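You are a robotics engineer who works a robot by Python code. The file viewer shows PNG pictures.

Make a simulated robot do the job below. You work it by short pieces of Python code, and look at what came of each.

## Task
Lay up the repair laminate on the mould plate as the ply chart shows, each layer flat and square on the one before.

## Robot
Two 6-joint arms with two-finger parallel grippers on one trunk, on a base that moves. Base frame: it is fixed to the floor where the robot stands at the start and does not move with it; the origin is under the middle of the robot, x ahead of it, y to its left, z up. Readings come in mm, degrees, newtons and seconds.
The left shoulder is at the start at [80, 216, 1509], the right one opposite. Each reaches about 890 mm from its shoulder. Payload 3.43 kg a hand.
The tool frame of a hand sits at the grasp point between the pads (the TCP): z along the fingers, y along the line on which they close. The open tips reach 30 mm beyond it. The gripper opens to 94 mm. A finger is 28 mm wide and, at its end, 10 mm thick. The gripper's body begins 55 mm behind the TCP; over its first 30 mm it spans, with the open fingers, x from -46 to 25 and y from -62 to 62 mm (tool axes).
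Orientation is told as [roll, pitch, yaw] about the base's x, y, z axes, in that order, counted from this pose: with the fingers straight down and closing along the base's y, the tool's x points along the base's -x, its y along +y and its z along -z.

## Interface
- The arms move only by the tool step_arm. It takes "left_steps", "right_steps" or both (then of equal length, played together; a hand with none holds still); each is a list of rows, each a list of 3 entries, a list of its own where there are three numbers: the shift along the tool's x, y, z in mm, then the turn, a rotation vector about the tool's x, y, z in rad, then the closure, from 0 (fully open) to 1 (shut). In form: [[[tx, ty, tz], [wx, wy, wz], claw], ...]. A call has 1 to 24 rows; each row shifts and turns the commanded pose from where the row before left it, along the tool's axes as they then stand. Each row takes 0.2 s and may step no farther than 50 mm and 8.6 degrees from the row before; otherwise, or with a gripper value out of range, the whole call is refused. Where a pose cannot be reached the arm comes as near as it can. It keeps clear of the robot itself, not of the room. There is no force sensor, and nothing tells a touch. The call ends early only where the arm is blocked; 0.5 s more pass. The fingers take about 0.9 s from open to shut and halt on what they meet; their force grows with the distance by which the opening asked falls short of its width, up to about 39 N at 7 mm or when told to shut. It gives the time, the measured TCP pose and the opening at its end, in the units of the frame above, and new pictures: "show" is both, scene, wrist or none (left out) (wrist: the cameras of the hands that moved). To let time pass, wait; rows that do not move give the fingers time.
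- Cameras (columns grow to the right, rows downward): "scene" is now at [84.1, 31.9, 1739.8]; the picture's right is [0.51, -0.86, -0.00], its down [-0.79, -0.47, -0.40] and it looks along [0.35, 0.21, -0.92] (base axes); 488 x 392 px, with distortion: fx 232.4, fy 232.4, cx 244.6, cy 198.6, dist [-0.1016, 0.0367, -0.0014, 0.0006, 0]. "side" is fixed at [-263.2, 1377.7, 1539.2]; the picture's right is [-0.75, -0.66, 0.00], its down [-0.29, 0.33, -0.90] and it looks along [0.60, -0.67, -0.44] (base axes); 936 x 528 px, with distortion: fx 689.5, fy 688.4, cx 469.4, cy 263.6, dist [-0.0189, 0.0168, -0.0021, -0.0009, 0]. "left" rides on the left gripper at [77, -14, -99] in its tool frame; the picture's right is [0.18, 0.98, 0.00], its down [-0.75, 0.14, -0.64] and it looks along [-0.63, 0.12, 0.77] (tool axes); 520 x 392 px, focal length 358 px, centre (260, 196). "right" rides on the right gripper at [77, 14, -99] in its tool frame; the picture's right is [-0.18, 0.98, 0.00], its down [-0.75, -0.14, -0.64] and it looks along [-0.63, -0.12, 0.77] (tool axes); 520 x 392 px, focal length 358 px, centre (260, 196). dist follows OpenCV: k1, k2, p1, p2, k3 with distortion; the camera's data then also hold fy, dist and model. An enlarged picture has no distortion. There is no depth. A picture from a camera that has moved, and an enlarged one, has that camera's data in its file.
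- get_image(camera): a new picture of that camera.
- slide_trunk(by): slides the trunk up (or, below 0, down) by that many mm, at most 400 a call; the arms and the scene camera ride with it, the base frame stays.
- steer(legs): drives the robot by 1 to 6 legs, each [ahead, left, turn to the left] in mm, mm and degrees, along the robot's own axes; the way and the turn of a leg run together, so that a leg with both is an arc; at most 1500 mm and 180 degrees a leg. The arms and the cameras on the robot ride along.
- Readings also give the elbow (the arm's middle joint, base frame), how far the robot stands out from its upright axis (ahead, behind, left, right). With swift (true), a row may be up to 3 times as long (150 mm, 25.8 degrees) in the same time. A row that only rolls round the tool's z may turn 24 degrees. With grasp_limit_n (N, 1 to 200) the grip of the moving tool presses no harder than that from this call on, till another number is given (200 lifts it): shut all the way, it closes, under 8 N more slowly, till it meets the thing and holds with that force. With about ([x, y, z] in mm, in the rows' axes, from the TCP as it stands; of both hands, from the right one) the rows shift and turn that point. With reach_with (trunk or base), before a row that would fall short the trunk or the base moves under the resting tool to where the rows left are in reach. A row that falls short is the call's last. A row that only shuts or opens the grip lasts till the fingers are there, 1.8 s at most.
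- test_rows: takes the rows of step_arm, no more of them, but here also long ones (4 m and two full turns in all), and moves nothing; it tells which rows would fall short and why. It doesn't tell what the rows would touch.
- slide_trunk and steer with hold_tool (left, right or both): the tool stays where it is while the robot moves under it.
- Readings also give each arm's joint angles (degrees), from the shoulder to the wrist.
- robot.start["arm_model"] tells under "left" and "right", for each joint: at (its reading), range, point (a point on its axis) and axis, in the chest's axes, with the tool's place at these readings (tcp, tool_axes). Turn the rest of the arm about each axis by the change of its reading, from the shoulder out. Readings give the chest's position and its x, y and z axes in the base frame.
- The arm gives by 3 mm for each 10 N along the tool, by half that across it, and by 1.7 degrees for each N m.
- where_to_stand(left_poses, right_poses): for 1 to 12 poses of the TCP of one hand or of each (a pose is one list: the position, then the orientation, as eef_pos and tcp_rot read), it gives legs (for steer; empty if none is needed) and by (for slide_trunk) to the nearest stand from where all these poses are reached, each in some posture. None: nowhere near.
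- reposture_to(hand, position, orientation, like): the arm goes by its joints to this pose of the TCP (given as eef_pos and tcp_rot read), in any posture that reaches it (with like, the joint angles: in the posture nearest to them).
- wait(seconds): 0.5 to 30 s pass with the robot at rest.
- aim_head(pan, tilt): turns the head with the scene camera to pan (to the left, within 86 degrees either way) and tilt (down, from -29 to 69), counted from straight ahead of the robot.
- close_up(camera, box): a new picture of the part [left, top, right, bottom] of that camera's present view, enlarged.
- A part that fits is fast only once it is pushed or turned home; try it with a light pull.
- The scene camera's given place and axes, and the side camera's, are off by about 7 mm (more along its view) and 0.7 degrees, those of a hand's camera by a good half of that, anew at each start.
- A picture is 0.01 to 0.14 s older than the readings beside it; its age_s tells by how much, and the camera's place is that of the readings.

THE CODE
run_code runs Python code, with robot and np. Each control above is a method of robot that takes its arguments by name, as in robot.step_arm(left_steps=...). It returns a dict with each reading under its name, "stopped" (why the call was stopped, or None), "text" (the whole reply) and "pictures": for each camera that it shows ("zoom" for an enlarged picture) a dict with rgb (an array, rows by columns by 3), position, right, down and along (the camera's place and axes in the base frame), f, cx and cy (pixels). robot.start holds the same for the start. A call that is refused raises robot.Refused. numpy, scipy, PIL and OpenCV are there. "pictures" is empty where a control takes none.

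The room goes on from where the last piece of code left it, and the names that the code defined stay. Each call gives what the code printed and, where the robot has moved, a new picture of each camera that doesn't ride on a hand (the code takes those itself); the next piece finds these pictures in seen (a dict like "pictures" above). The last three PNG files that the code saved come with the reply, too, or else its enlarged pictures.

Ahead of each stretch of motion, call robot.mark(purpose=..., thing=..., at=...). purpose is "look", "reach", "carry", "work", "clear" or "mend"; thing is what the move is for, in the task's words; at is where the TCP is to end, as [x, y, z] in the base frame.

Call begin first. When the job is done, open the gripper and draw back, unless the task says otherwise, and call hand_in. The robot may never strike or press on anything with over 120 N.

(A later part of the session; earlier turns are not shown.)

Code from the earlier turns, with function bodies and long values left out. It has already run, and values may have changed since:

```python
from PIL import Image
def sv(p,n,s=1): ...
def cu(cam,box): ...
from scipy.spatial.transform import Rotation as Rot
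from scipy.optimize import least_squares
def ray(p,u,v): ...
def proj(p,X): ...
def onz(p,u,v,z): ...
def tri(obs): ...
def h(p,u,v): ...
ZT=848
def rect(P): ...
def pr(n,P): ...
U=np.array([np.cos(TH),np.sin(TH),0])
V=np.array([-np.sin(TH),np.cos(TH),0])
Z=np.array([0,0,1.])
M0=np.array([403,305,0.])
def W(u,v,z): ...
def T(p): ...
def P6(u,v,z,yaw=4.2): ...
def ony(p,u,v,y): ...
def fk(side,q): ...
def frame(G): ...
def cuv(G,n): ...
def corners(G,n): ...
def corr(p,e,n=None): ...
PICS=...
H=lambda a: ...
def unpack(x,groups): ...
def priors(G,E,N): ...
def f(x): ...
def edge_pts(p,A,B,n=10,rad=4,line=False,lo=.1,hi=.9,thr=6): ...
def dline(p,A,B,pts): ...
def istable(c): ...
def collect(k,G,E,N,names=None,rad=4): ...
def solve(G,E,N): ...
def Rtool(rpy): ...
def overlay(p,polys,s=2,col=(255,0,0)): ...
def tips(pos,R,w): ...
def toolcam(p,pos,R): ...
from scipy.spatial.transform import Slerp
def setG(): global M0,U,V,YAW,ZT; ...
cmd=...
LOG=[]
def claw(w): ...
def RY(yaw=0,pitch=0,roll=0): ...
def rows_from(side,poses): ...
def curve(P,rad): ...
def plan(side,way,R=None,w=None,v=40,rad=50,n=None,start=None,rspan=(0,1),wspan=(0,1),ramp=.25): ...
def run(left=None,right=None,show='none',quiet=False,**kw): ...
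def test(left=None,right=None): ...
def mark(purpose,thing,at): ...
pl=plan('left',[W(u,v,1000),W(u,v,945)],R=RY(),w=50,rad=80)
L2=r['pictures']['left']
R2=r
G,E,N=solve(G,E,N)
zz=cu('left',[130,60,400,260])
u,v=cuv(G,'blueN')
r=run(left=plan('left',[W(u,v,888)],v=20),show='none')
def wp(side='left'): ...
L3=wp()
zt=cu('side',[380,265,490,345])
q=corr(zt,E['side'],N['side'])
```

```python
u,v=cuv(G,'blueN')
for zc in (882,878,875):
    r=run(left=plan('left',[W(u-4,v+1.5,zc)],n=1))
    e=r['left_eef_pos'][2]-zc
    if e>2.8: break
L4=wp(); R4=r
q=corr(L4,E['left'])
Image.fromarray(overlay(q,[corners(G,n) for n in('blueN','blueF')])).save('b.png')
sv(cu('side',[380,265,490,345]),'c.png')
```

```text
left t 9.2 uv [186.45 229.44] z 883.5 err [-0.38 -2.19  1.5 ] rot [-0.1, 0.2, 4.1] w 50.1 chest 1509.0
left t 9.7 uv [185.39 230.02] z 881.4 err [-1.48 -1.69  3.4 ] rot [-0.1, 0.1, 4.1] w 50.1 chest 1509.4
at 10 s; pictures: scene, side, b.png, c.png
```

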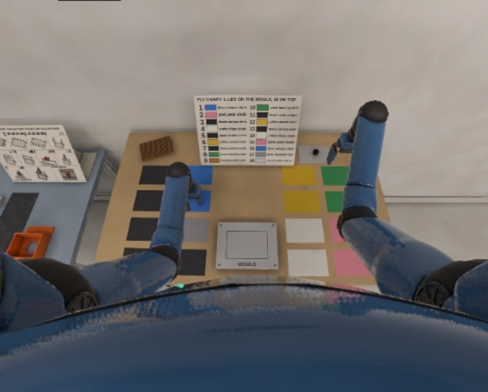

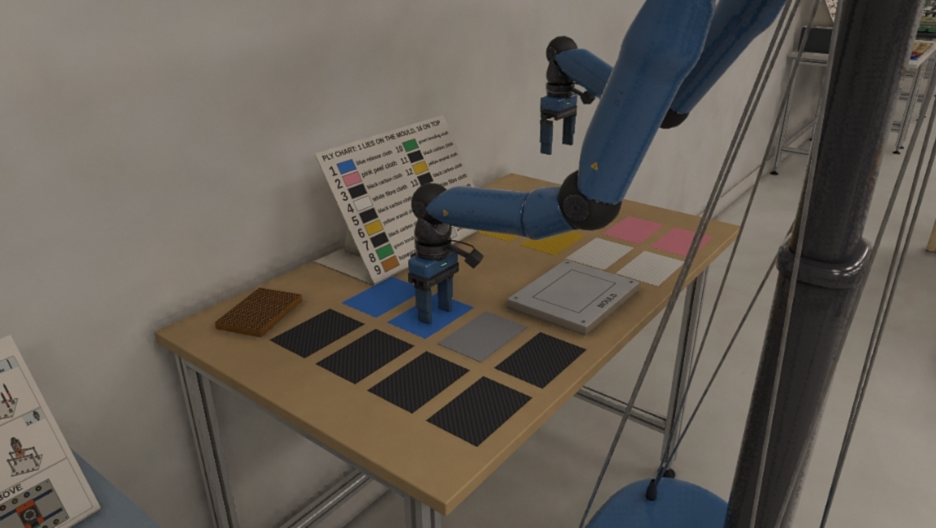

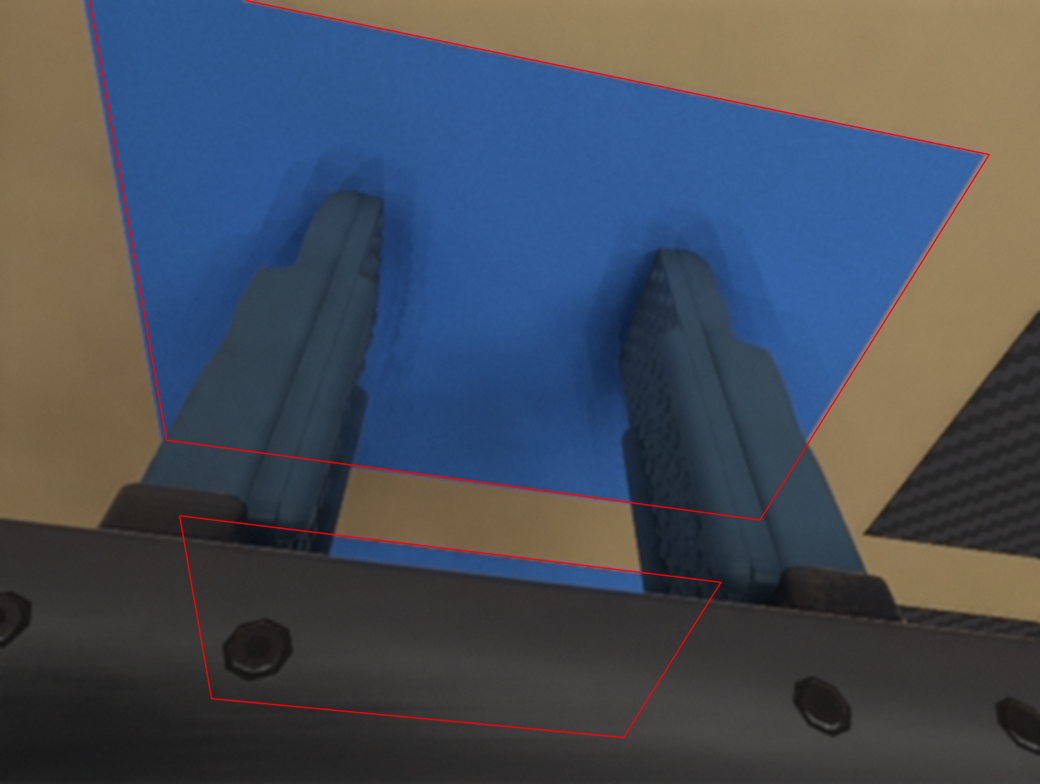

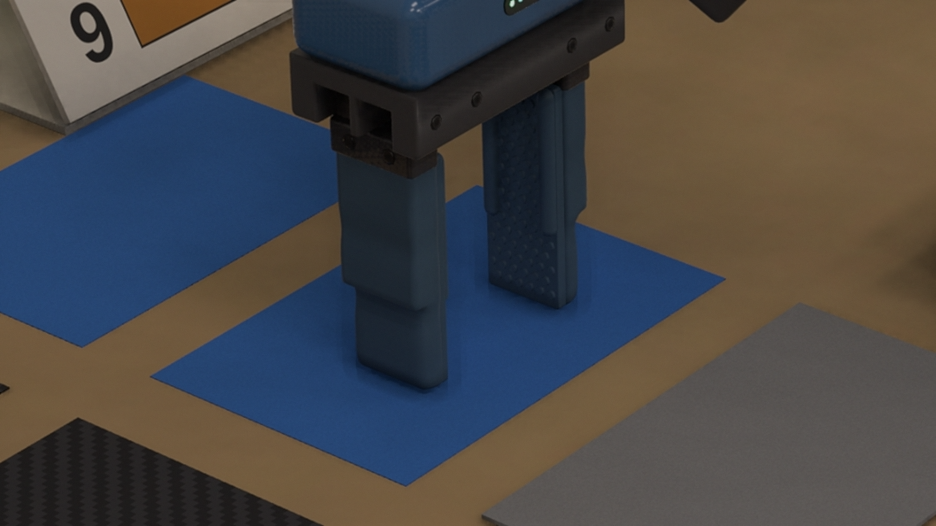

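```python
def pnp(p,cam,rects,rad=6,show=False):
    n=np.zeros(6)
    for it,rd in enumerate((rad,3)):
        q=corr(p,E[cam],n); ob=[]
        for C in rects:
            for i in range(4):
                e=[x for x in edge_pts(q,C[i],C[(i+1)%4],n=14,rad=rd,lo=.04,hi=.96) if istable(x[1])!=istable(x[2])]
                if len(e)>=2: ob.append((C[i],C[(i+1)%4],np.array([x[0] for x in e])))
        def f(n):
            q=corr(p,E[cam],n); return np.r_[np.concatenate([dline(q,*o) for o in ob])/.4,n/np.array([3,3,3,.1,.1,.1])]
        n=least_squares(f,n,loss='cauchy').x
    return corr(p,E[cam],n),n
for nm,p in(('L2',L2),('L3',L3),('L4',L4),('now',wp())):
    q,n=pnp(p,'left',[corners(G,k) for k in('blueN','blueF','k2')]); print(nm,n,T(q['position']),q['position'][2])
# tip corners from side view assuming they rest on the cloth
zt=cu('side',[380,265,490,345]); qs=corr(zt,E['side'],N['side'])
for a,b in [((559,309),(381,198)),((489,283),(378,320))]:
    print('side on cloth',T(onz(qs,*a,ZT+.5)),'hand on cloth',T(onz(q,*H(b),ZT+.5)),'tri',tri([(qs,*a),(q,*H(b))]))
print('other finger',T(onz(q,*H((657,249)),ZT+.5)),T(onz(q,*H((619,355)),ZT+.5)))
```

```text
L2 [-0.19  0.25 -0.59  0.01 -0.04  0.03] [112.62 216.38] 1046.3098171794998
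L3 [ 1.02  0.76 -0.4   0.04  0.01 -0.02] [112.46 215.4 ] 988.3996626876428
L4 [-0.07  0.84 -0.15 -0.    0.03  0.02] [108.47 216.97] 980.1529527590916
now [-0.08  0.84 -0.15 -0.    0.03  0.02] [108.47 216.97] 980.1515096667639
side on cloth [169.18 201.07] hand on cloth [169.39 202.24] tri (array([555.36, 519.38, 858.13]), array([0.33, 0.33]))
side on cloth [196.34 201.67] hand on cloth [196.48 203.43] tri (array([581.64, 522.56, 858.74]), array([0.3, 0.3]))
other finger [169.69 254.85] [195.59 254.74]
at 10 s; pictures: 045_zoom.png
```

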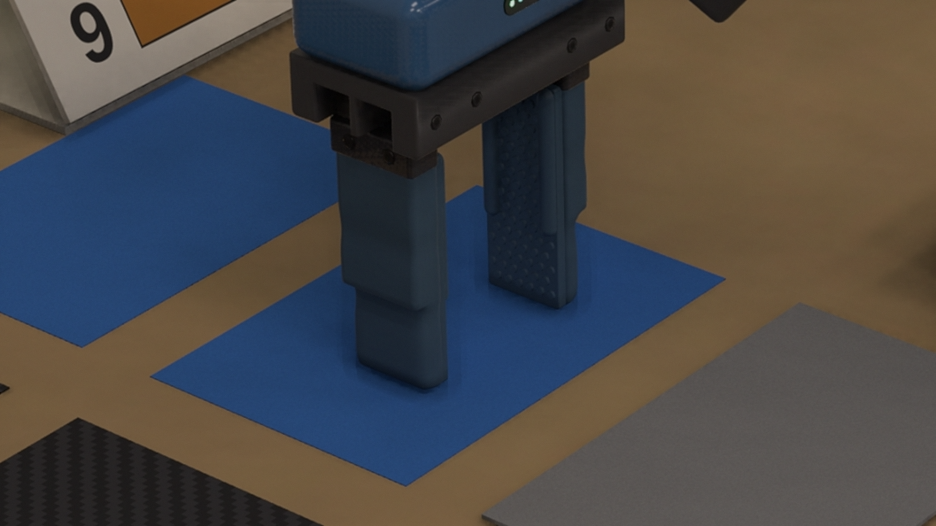

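```python
def grip(side,w,n=1):
    p,R,c=cmd[side]; return [[p.copy(),R,c+(claw(w)-c)*(i+1)/n] for i in range(n)]
r=run(left=grip('left',22))
sv(wp(),'b.png',2); sv(cu('side',[380,265,490,345]),'c.png')
```

```text
left t 10.8 uv [185.65 229.5 ] z 881.4 err [-1.18 -2.19  3.4 ] rot [0.0, -0.2, 4.2] w 20.9 chest 1509.3
at 11 s; pictures: scene, side, b.png, c.png
```

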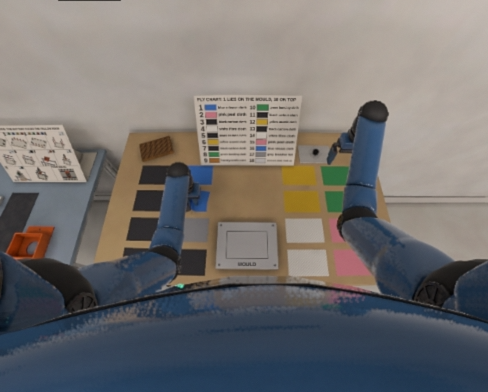

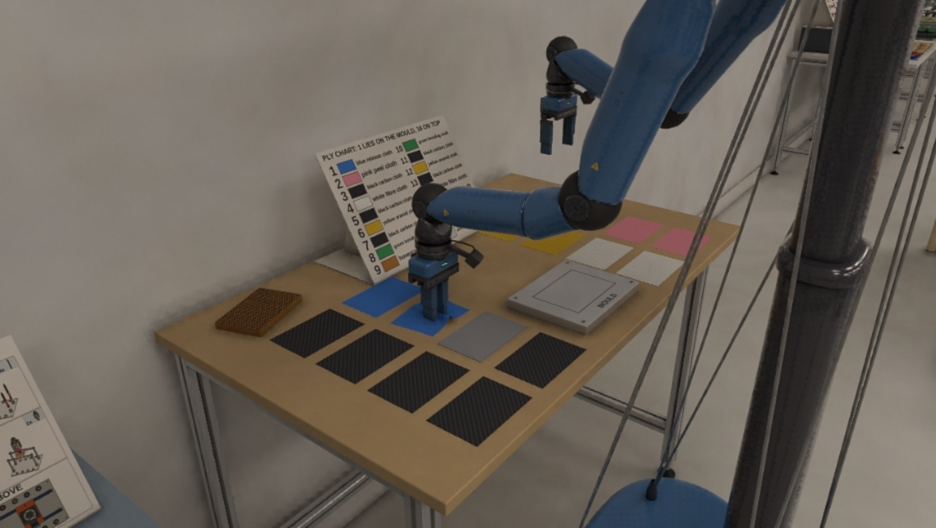

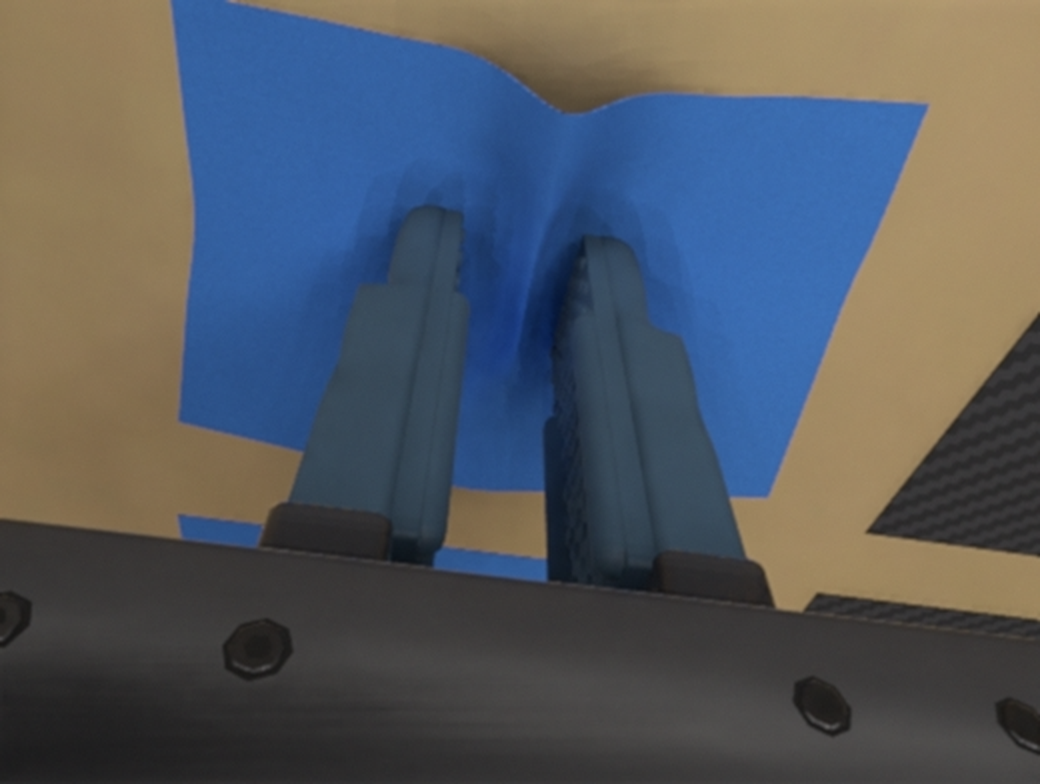

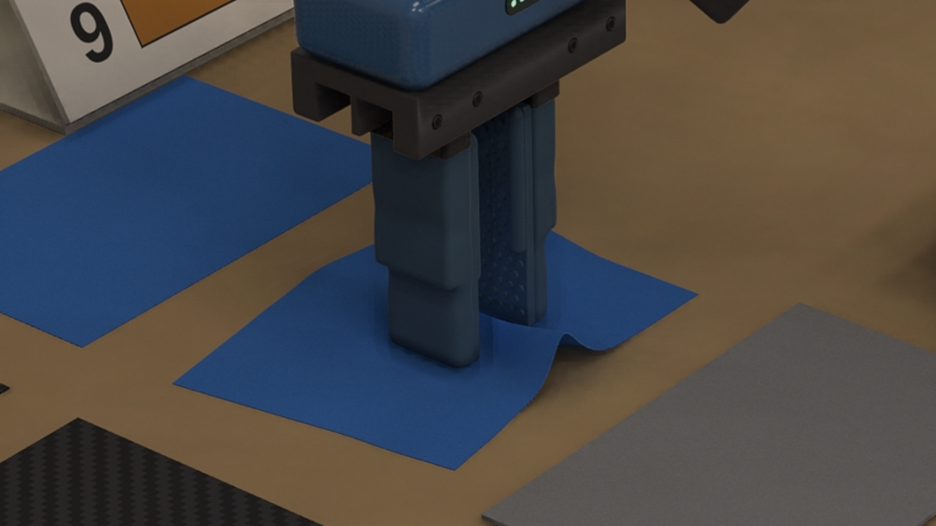

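```python
r=run(left=grip('left',0))
sv(wp(),'a.png',2)
mark('carry','blue release cloth',W(-4,1.5,900))
p=cmd['left'][0]
r=run(left=plan('left',[p+Z*27],v=12))
sv(wp(),'b.png',2); sv(cu('side',[380,265,490,345]),'c.png')
```

```text
left t 16.0 uv [185.69 230.  ] z 881.4 err [-1.18 -1.69  3.4 ] rot [0.0, -0.2, 4.2] w 2.3 chest 1509.3
left t 17.0 uv [186.39 230.05] z 906.4 err [-0.48 -1.59  1.4 ] rot [0.0, -0.2, 4.2] w 2.3 chest 1509.0
at 17 s; pictures: scene, side, a.png, b.png, c.png
```

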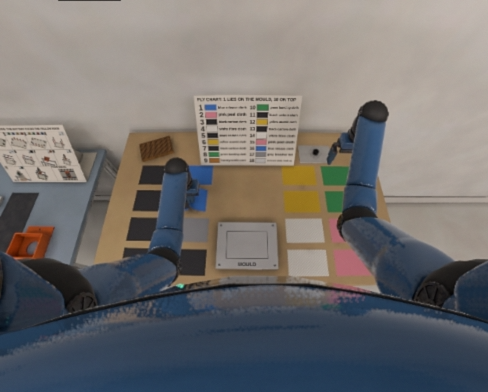

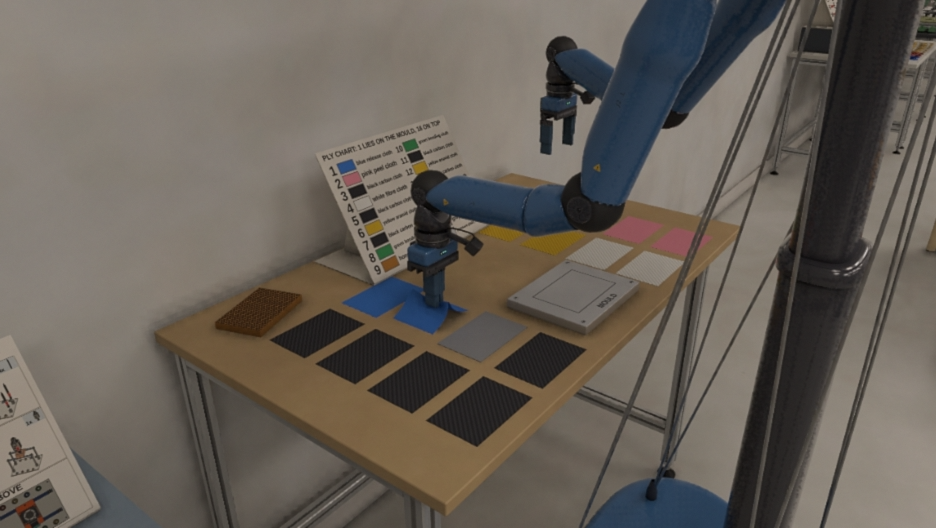

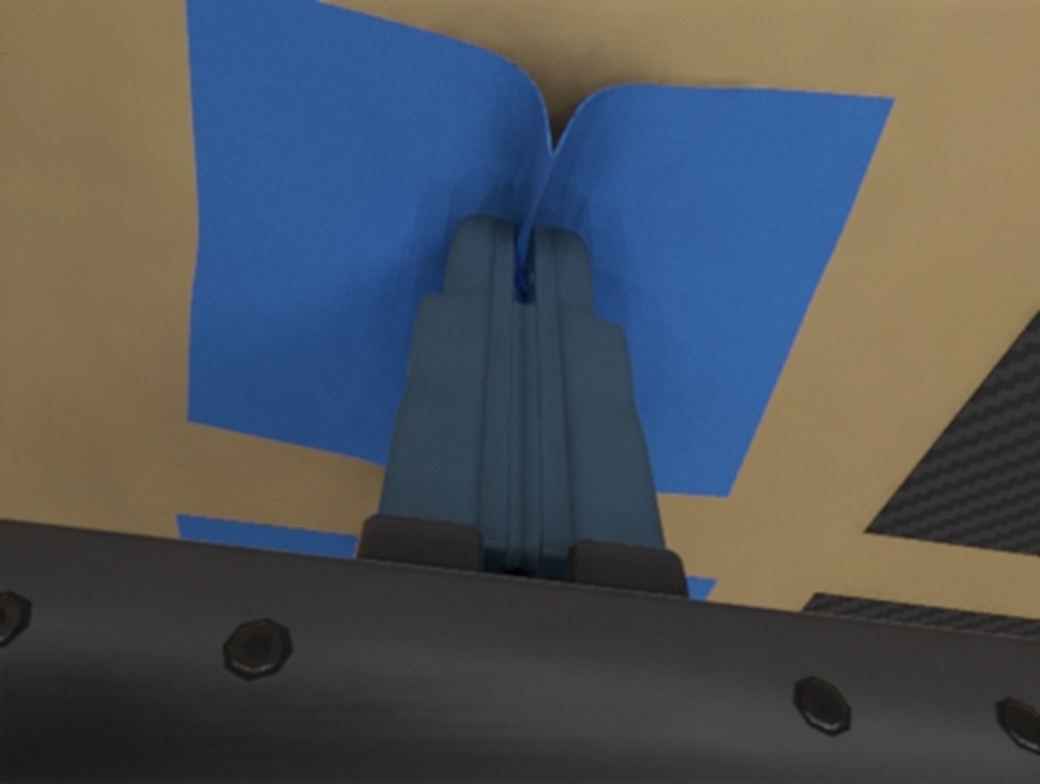

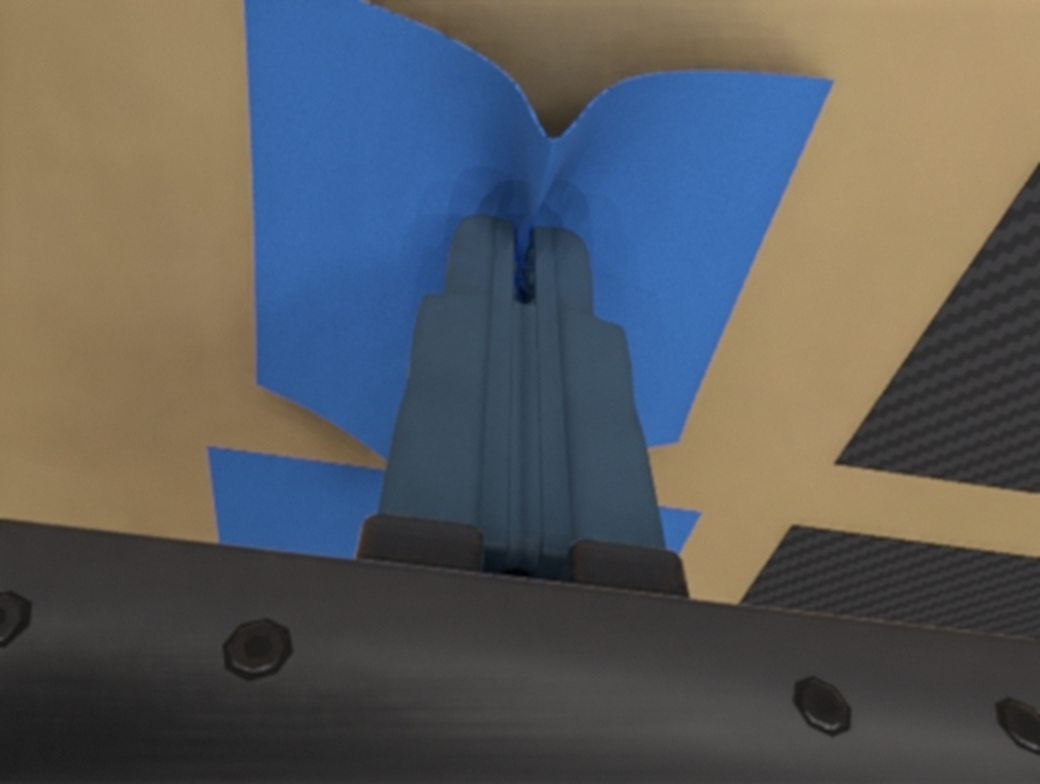

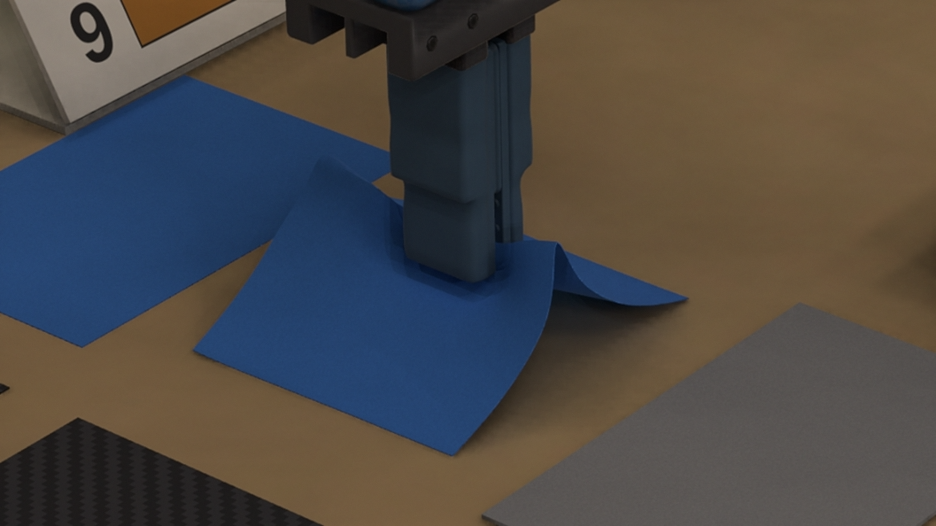

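```python
p=cmd['left'][0]; ou,ov=T(p)-np.array(cuv(G,'blueN')); print(ou,ov)
r=run(left=plan('left',[W(187,231,975),W(ou,ov,975),W(ou,ov,960)],v=30,rad=50))
sv(wp(),'b.png',2); sv(cu('side',[500,225,650,340]),'c.png')
```

```text
-3.999999999999943 1.4999999999999147
left t 20.7 uv [-5.49  0.91] z 961.1 err [-1.44 -0.69  1.1 ] rot [0.0, -0.2, 4.2] w 2.3 chest 1509.0
at 21 s; pictures: scene, side, b.png, c.png
```

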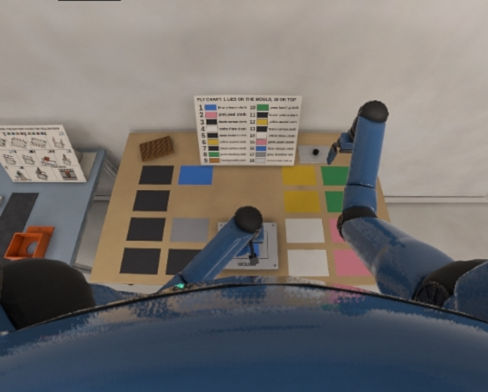

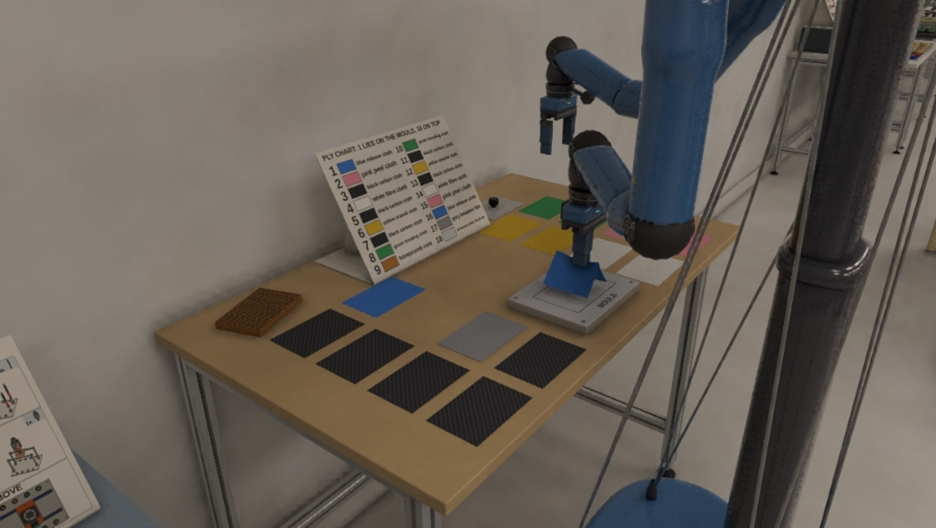

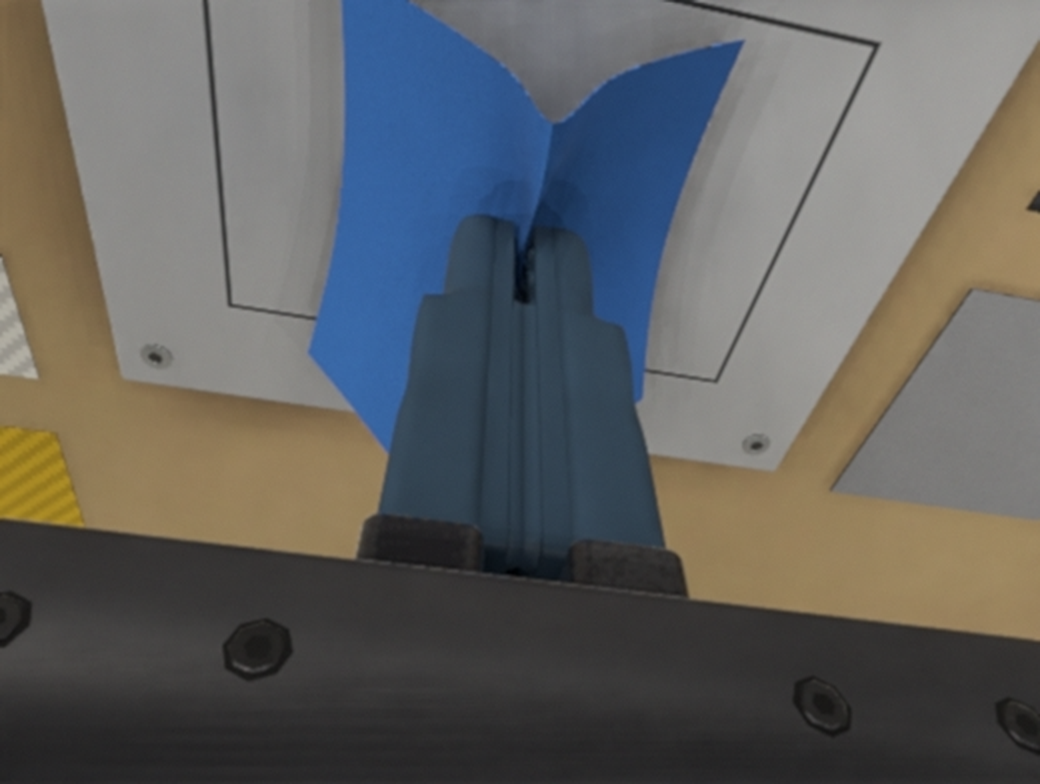

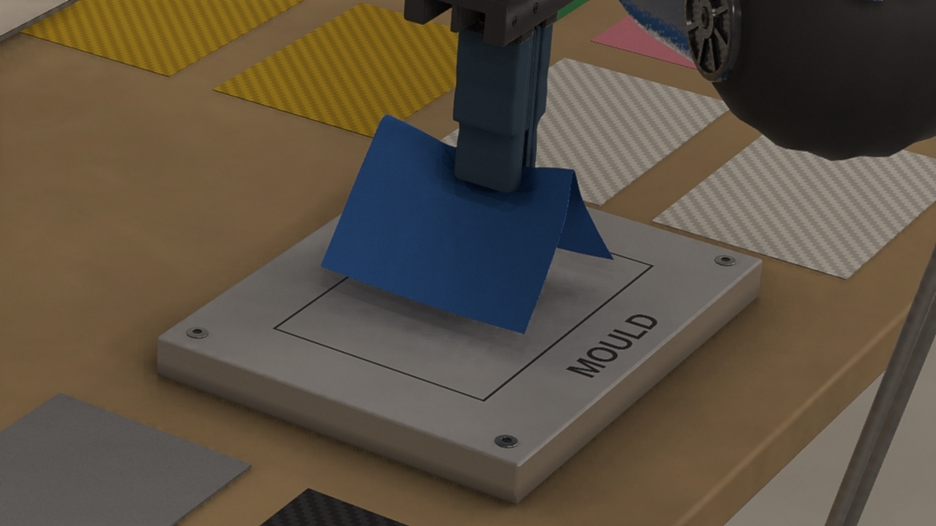

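```python
def sideq(box): 
    z=cu('side',box); return corr(z,E['side'],N['side'])
MB=[500,225,650,340]
qs=sideq(MB); qh=corr(wp(),E['left'])
for a,b in [((525,333),(744,40)),((321,265),(641,402)),((574,170),(553,122))]:
    X,e=tri([(qs,*a),(qh,*H(b))]); print(T(X),X[2],e)
r=run(left=plan('left',[W(ou,ov,920)],v=10))
sv(wp(),'b.png',2); sv(cu('side',MB),'c.png')
```

```text
[-50.86  41.32] 892.6024805198663 [0.4 0.4]
[48.13 48.17] 897.7136463227511 [0.82 0.82]
[-46.36  -1.58] 952.43050951574 [0.31 0.31]
left t 22.2 uv [-3.86  1.2 ] z 920.9 err [ 0.16 -0.29  0.9 ] rot [0.0, -0.2, 4.2] w 2.3 chest 1509.0
at 22 s; pictures: scene, side, b.png, c.png
```

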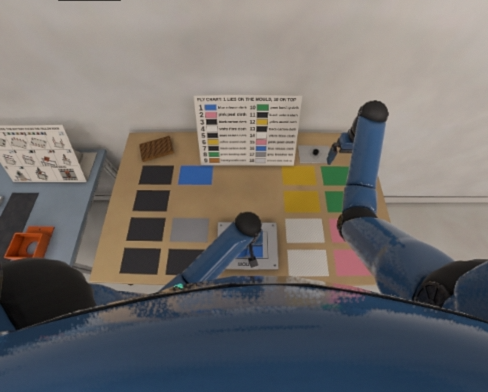

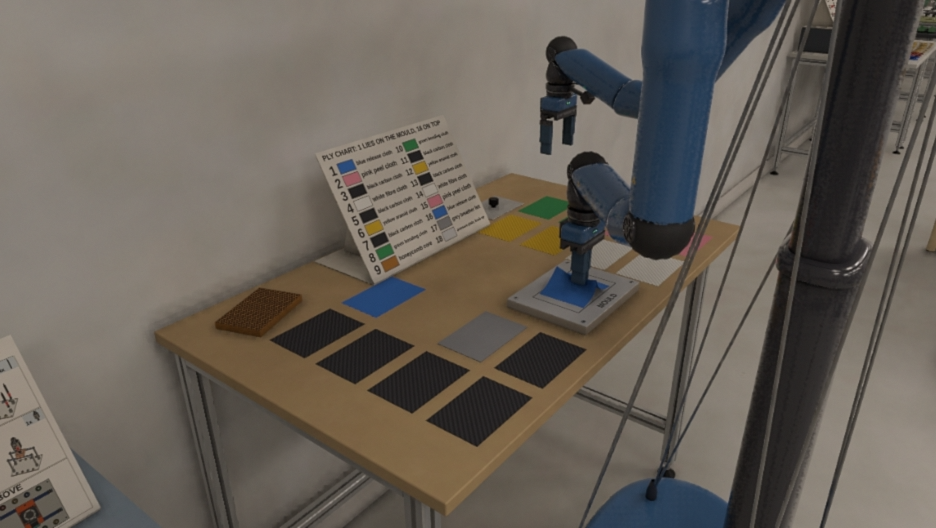

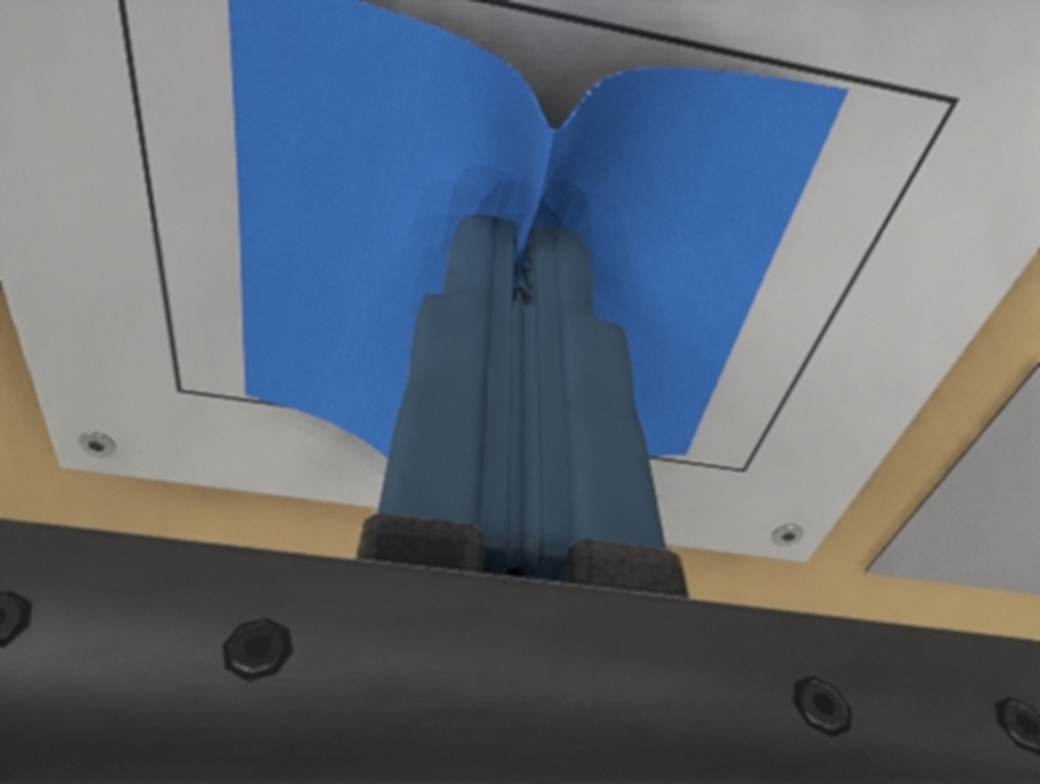

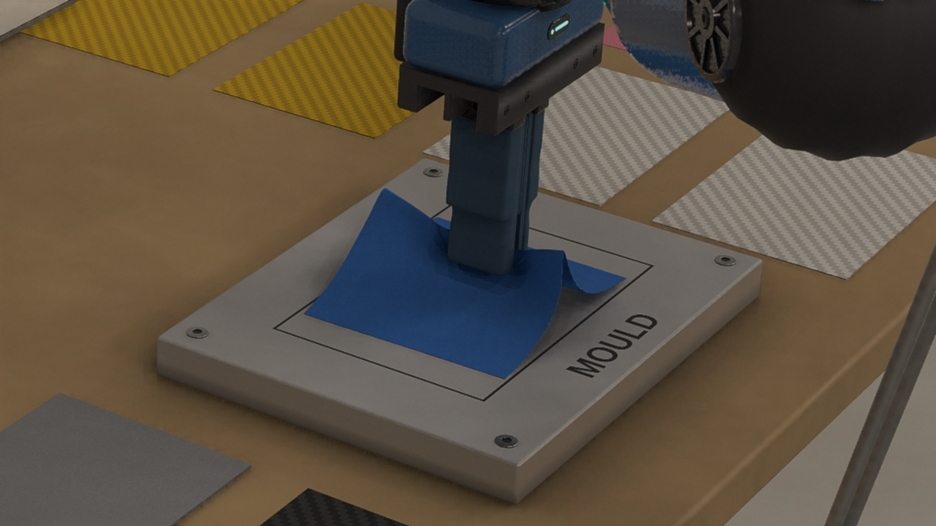

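```python
pl=plan('left',[W(ou,ov,902.5)],v=10)
r=run(left=pl)
mark('clear','blue release cloth',W(ou,ov,902.5))
r=run(left=grip('left',50))
sv(wp(),'b.png',2); sv(cu('side',MB),'c.png')
```

```text
left t 23.1 uv [-4.59  0.85] z 901.9 err [-0.54 -0.69 -0.6 ] rot [0.1, -0.1, 4.2] w 2.3 chest 1509.0
left t 24.1 uv [-4.19  0.82] z 901.5 err [-0.14 -0.69 -1.  ] rot [0.0, -0.1, 4.2] w 49.7 chest 1509.0
at 24 s; pictures: scene, side, b.png, c.png
```

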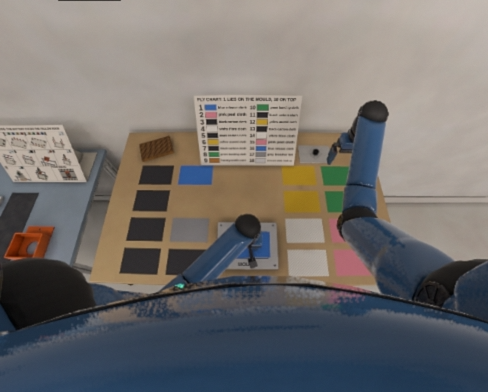

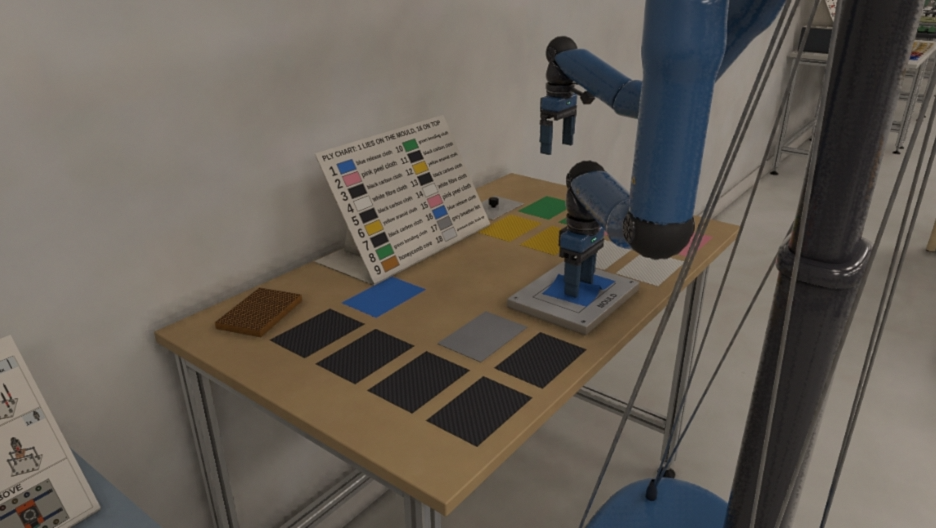

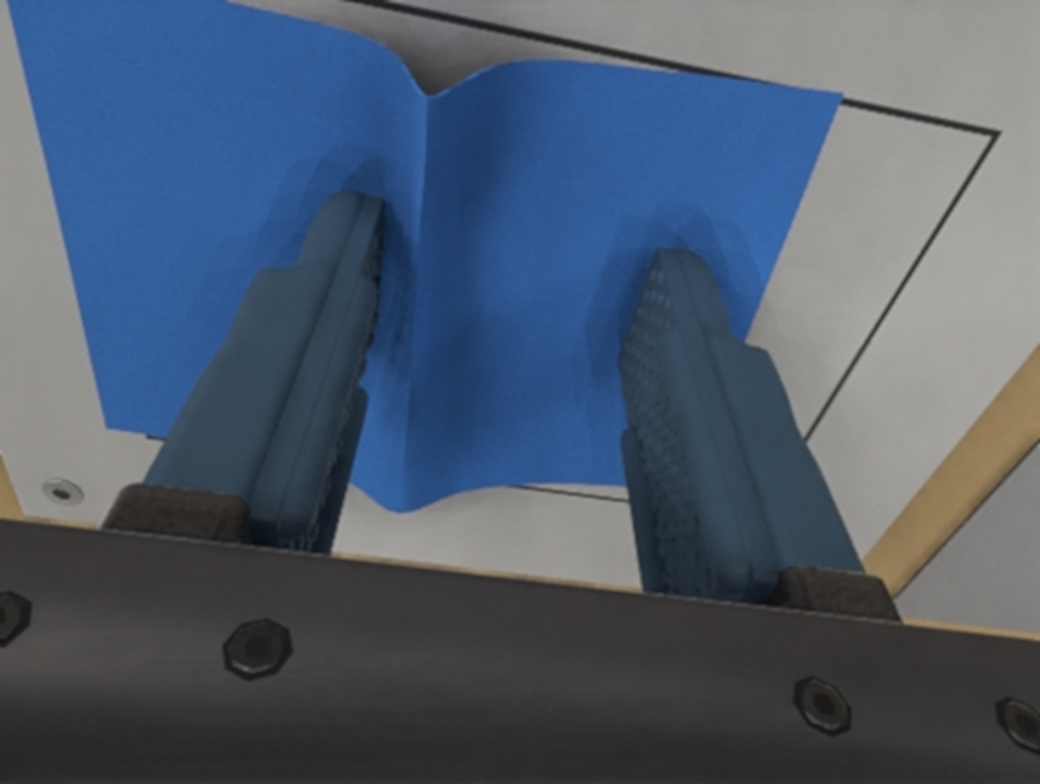

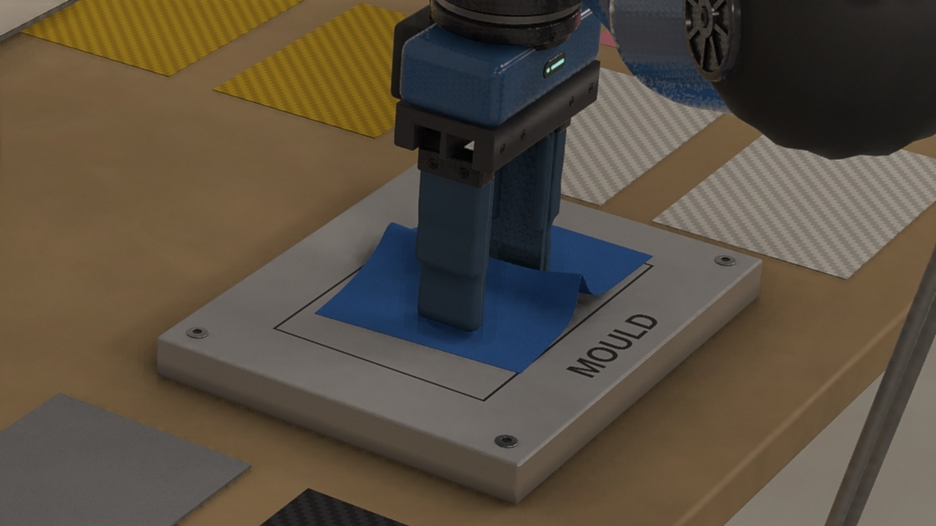

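```python
ZM=ZT+G[4]
def mouldfix(p,cam,zoff=0):
    n=np.zeros(6); C=corners(G,'mould')
    for rd in(7,3):
        q=corr(p,E[cam],n); ob=[]
        for i in range(4):
            e=[x for x in edge_pts(q,C[i],C[(i+1)%4],n=24,rad=rd,lo=.02,hi=.98,line=True,thr=20) if min(x[1].min(),x[2].min())>80 and np.ptp(x[1])<30 and np.ptp(x[2])<30]
            if len(e)>=2: ob.append((C[i],C[(i+1)%4],np.array([x[0] for x in e])))
        if not ob: break
        def f(n):
            q=corr(p,E[cam],n); return np.r_[np.concatenate([dline(q,*o) for o in ob])/.4,n/np.array([1.5,1.5,1,.1,.1,.1])]
        n=least_squares(f,n,loss='cauchy').x
    return corr(p,E[cam],n),n
qs=sideq(MB); qh,n=mouldfix(wp(),'left'); print(n,T(qh['position']),qh['position'][2]-ZM,'(touch: 123.4)')
for nm,a in [('NL',(521,373)),('FL',(316,314)),('NR',(651,256))]: print('side',nm,T(onz(qs,*a,ZM+.5)))
for nm,a in [('NL',(843,93)),('FR',(106,429)),('Redge',(9,0)),('Ledge',(748,335)),('outl NL',(999,132))]: print('hand',nm,T(onz(qh,*H(a),ZM+.5)))
for a in [(381,198),(378,320),(657,249),(619,355)]: print('tip',T(onz(qh,*H(a),ZM+.5)))
print('ridge',tri([(qs,581,275),(qh,*H((429,95)))]),tri([(qs,393,223),(qh,*H((402,512)))]))
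# at the pick
q4,_=pnp(L4,'left',[corners(G,k) for k in('blueN','blueF','k2')])
for nm,a in [('half NL',(928,103)),('half FL',(768,497)),('half FR',(179,422)),('half R',(172,0)),('shut NL',(893,99)),('shut FL',(729,496)),('shut FR',(188,421)),('shut R',(187,0))]: print(nm,T(onz(q4,*H(a),ZT+.5))-cuv(G,'blueN'))
```

```text
[-1.13  0.49 -0.91  0.01  0.04 -0.1 ] [-82.45 -11.99] 124.61860103781737 (touch: 123.4)
side NL [-54.41  48.24]
side FL [44.03 56.17]
side NR [-48.47 -84.87]
hand NL [-53.9   47.97]
hand FR [ 51.44 -87.13]
hand Redge [-42.06 -85.7 ]
hand Ledge [-3.98 51.87]
hand outl NL [-53.01  77.53]
tip [-20.17 -26.71]
tip [  7.34 -25.51]
tip [-19.87  26.57]
tip [ 6.46 26.51]
ridge (array([357.  , 283.53, 893.88]), array([0.01, 0.01])) (array([450.65, 294.27, 892.99]), array([0.31, 0.31]))
half NL [-56.06  60.62]
half FL [40.92 74.34]
half FR [ 43.2 -70.3]
half R [-47.97 -61.57]
shut NL [-55.54  54.57]
shut FL [42.5  64.48]
shut FR [ 42.46 -68.21]
shut R [-48.41 -59.3 ]
at 24 s; pictures: 071_zoom.png
```

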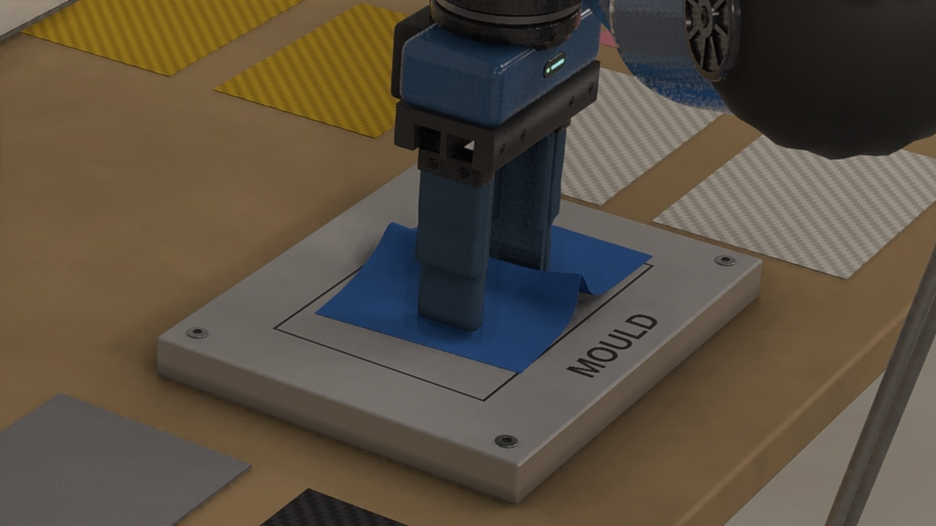

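```python
mark('work','blue release cloth',W(ou,ov+10,899.5))
r=run(left=plan('left',[W(ou,ov,899.3)],n=1))
r=run(left=plan('left',[W(ou,ov+10,899.3)],w=70,n=5,ramp=0.01))
sv(wp(),'b.png',2); sv(cu('side',MB),'c.png')
qh,n=mouldfix(wp(),'left'); print(n,T(qh['position']),qh['position'][2]-ZM,'(touch: 123.4)')
```

```text
left t 24.7 uv [-6.31  0.67] z 901.3 err [-2.24 -0.99  2.  ] rot [0.0, -0.2, 4.2] w 49.7 chest 1509.1
left t 26.0 uv [-4.95  9.89] z 902.4 err [-0.83 -1.67  3.1 ] rot [0.0, -0.2, 4.2] w 70.0 chest 1509.0
[-0.06  0.04  0.34  0.02 -0.01 -0.05] [-82.2   -3.93] 122.57346448205135 (touch: 123.4)
at 26 s; pictures: scene, side, b.png, c.png
```

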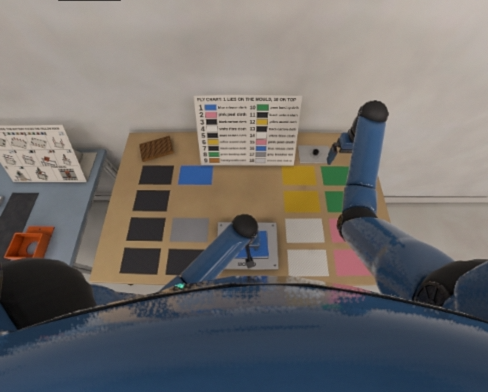

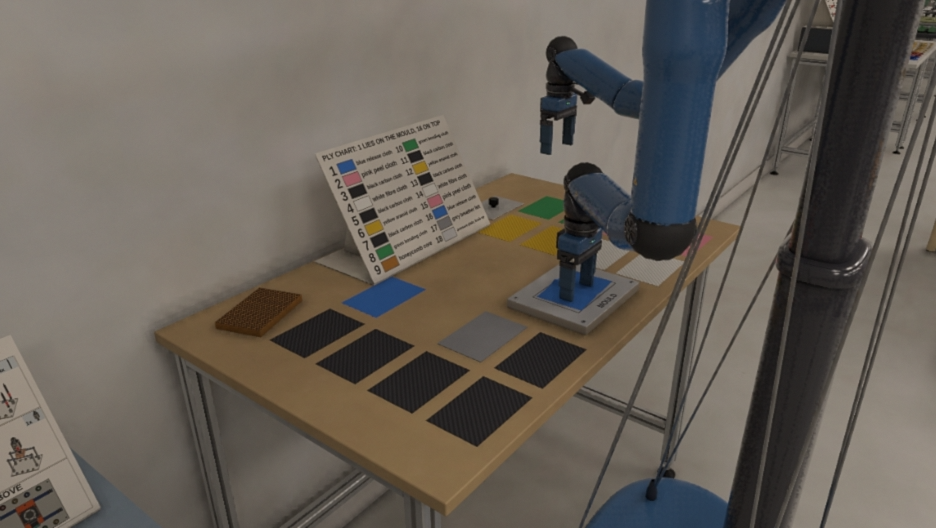

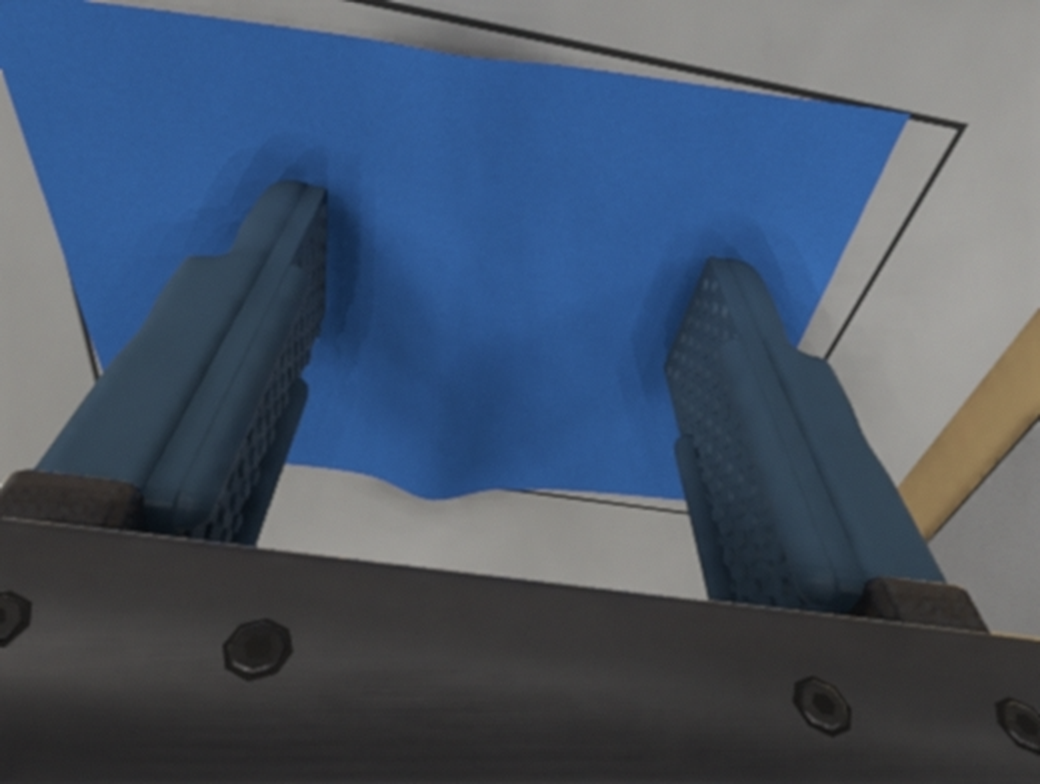

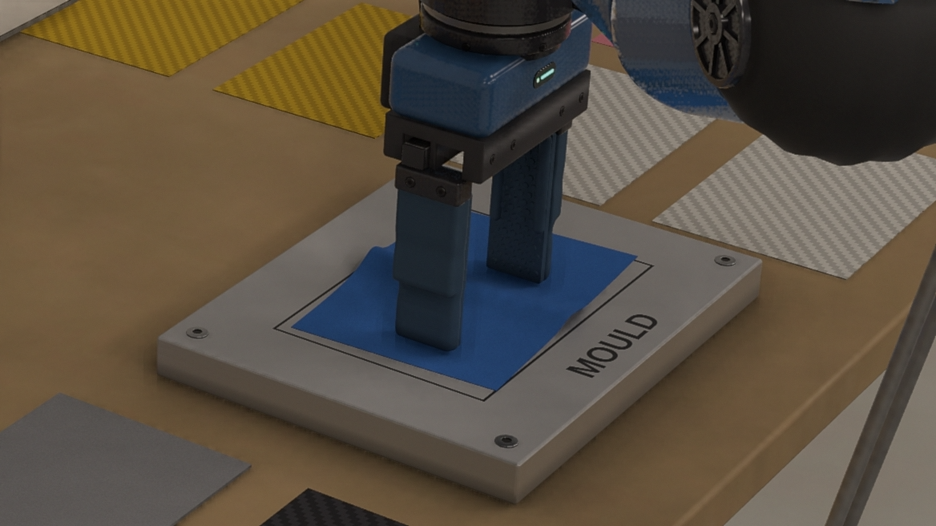

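```python
qs=sideq(MB)
for nm,a in [('NL',(497,391)),('FL',(292,327)),('NR',(638,256))]: print('side',nm,T(onz(qs,*a,ZM+.5)))
for nm,a in [('NL',(910,114)),('Redge',(0,68)),('Redge',(101,372)),('Ledge',(799,345)),('Nedge',(90,1)),('Fedge',(287,464)),('Fedge',(680,499))]: print('hand',nm,T(onz(qh,*H(a),ZM+.5)))
print('far ripple',tri([(qs,372,248),(qh,*H((437,498)))]),ZM)
sv(cu('side',[525,265,625,320]),'c.png')
```

```text
side NL [-53.9   68.16]
side FL [45.99 72.83]
side NR [-43.72 -81.25]
hand NL [-52.89  67.51]
hand Redge [-31.34 -80.71]
hand Redge [ 32.18 -76.18]
hand Ledge [-4.39 70.33]
hand Nedge [-44.43 -64.48]
hand Fedge [ 53.79 -36.58]
hand Fedge [47.17 61.96]
far ripple (array([450.67, 309.8 , 885.63]), array([0.12, 0.12])) 876.5792538702177
at 26 s; pictures: c.png
```

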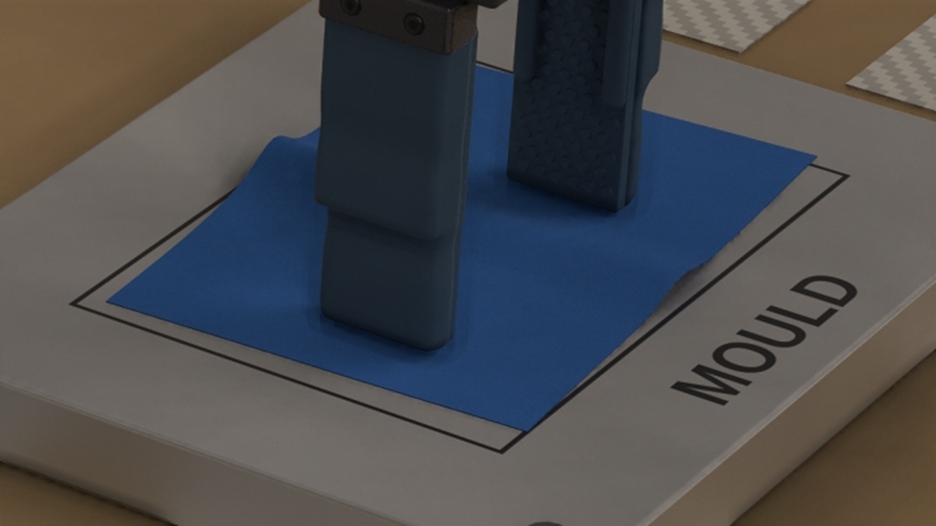

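```python
mark('work','blue release cloth',W(ou,ov+14.5,899.3))
r=run(left=plan('left',[W(ou-.5,ov+14.5,899.3)],R=RY(-3.6),w=75,n=4,ramp=0.01))
sv(wp(),'b.png',2); sv(cu('side',[525,265,625,320]),'c.png')
```

```text
left t 27.6 uv [-5.04 15.62] z 901.0 err [-0.51 -0.42  1.7 ] rot [0.0, -0.2, 0.4] w 77.6 chest 1509.0
at 28 s; pictures: scene, side, b.png, c.png
```

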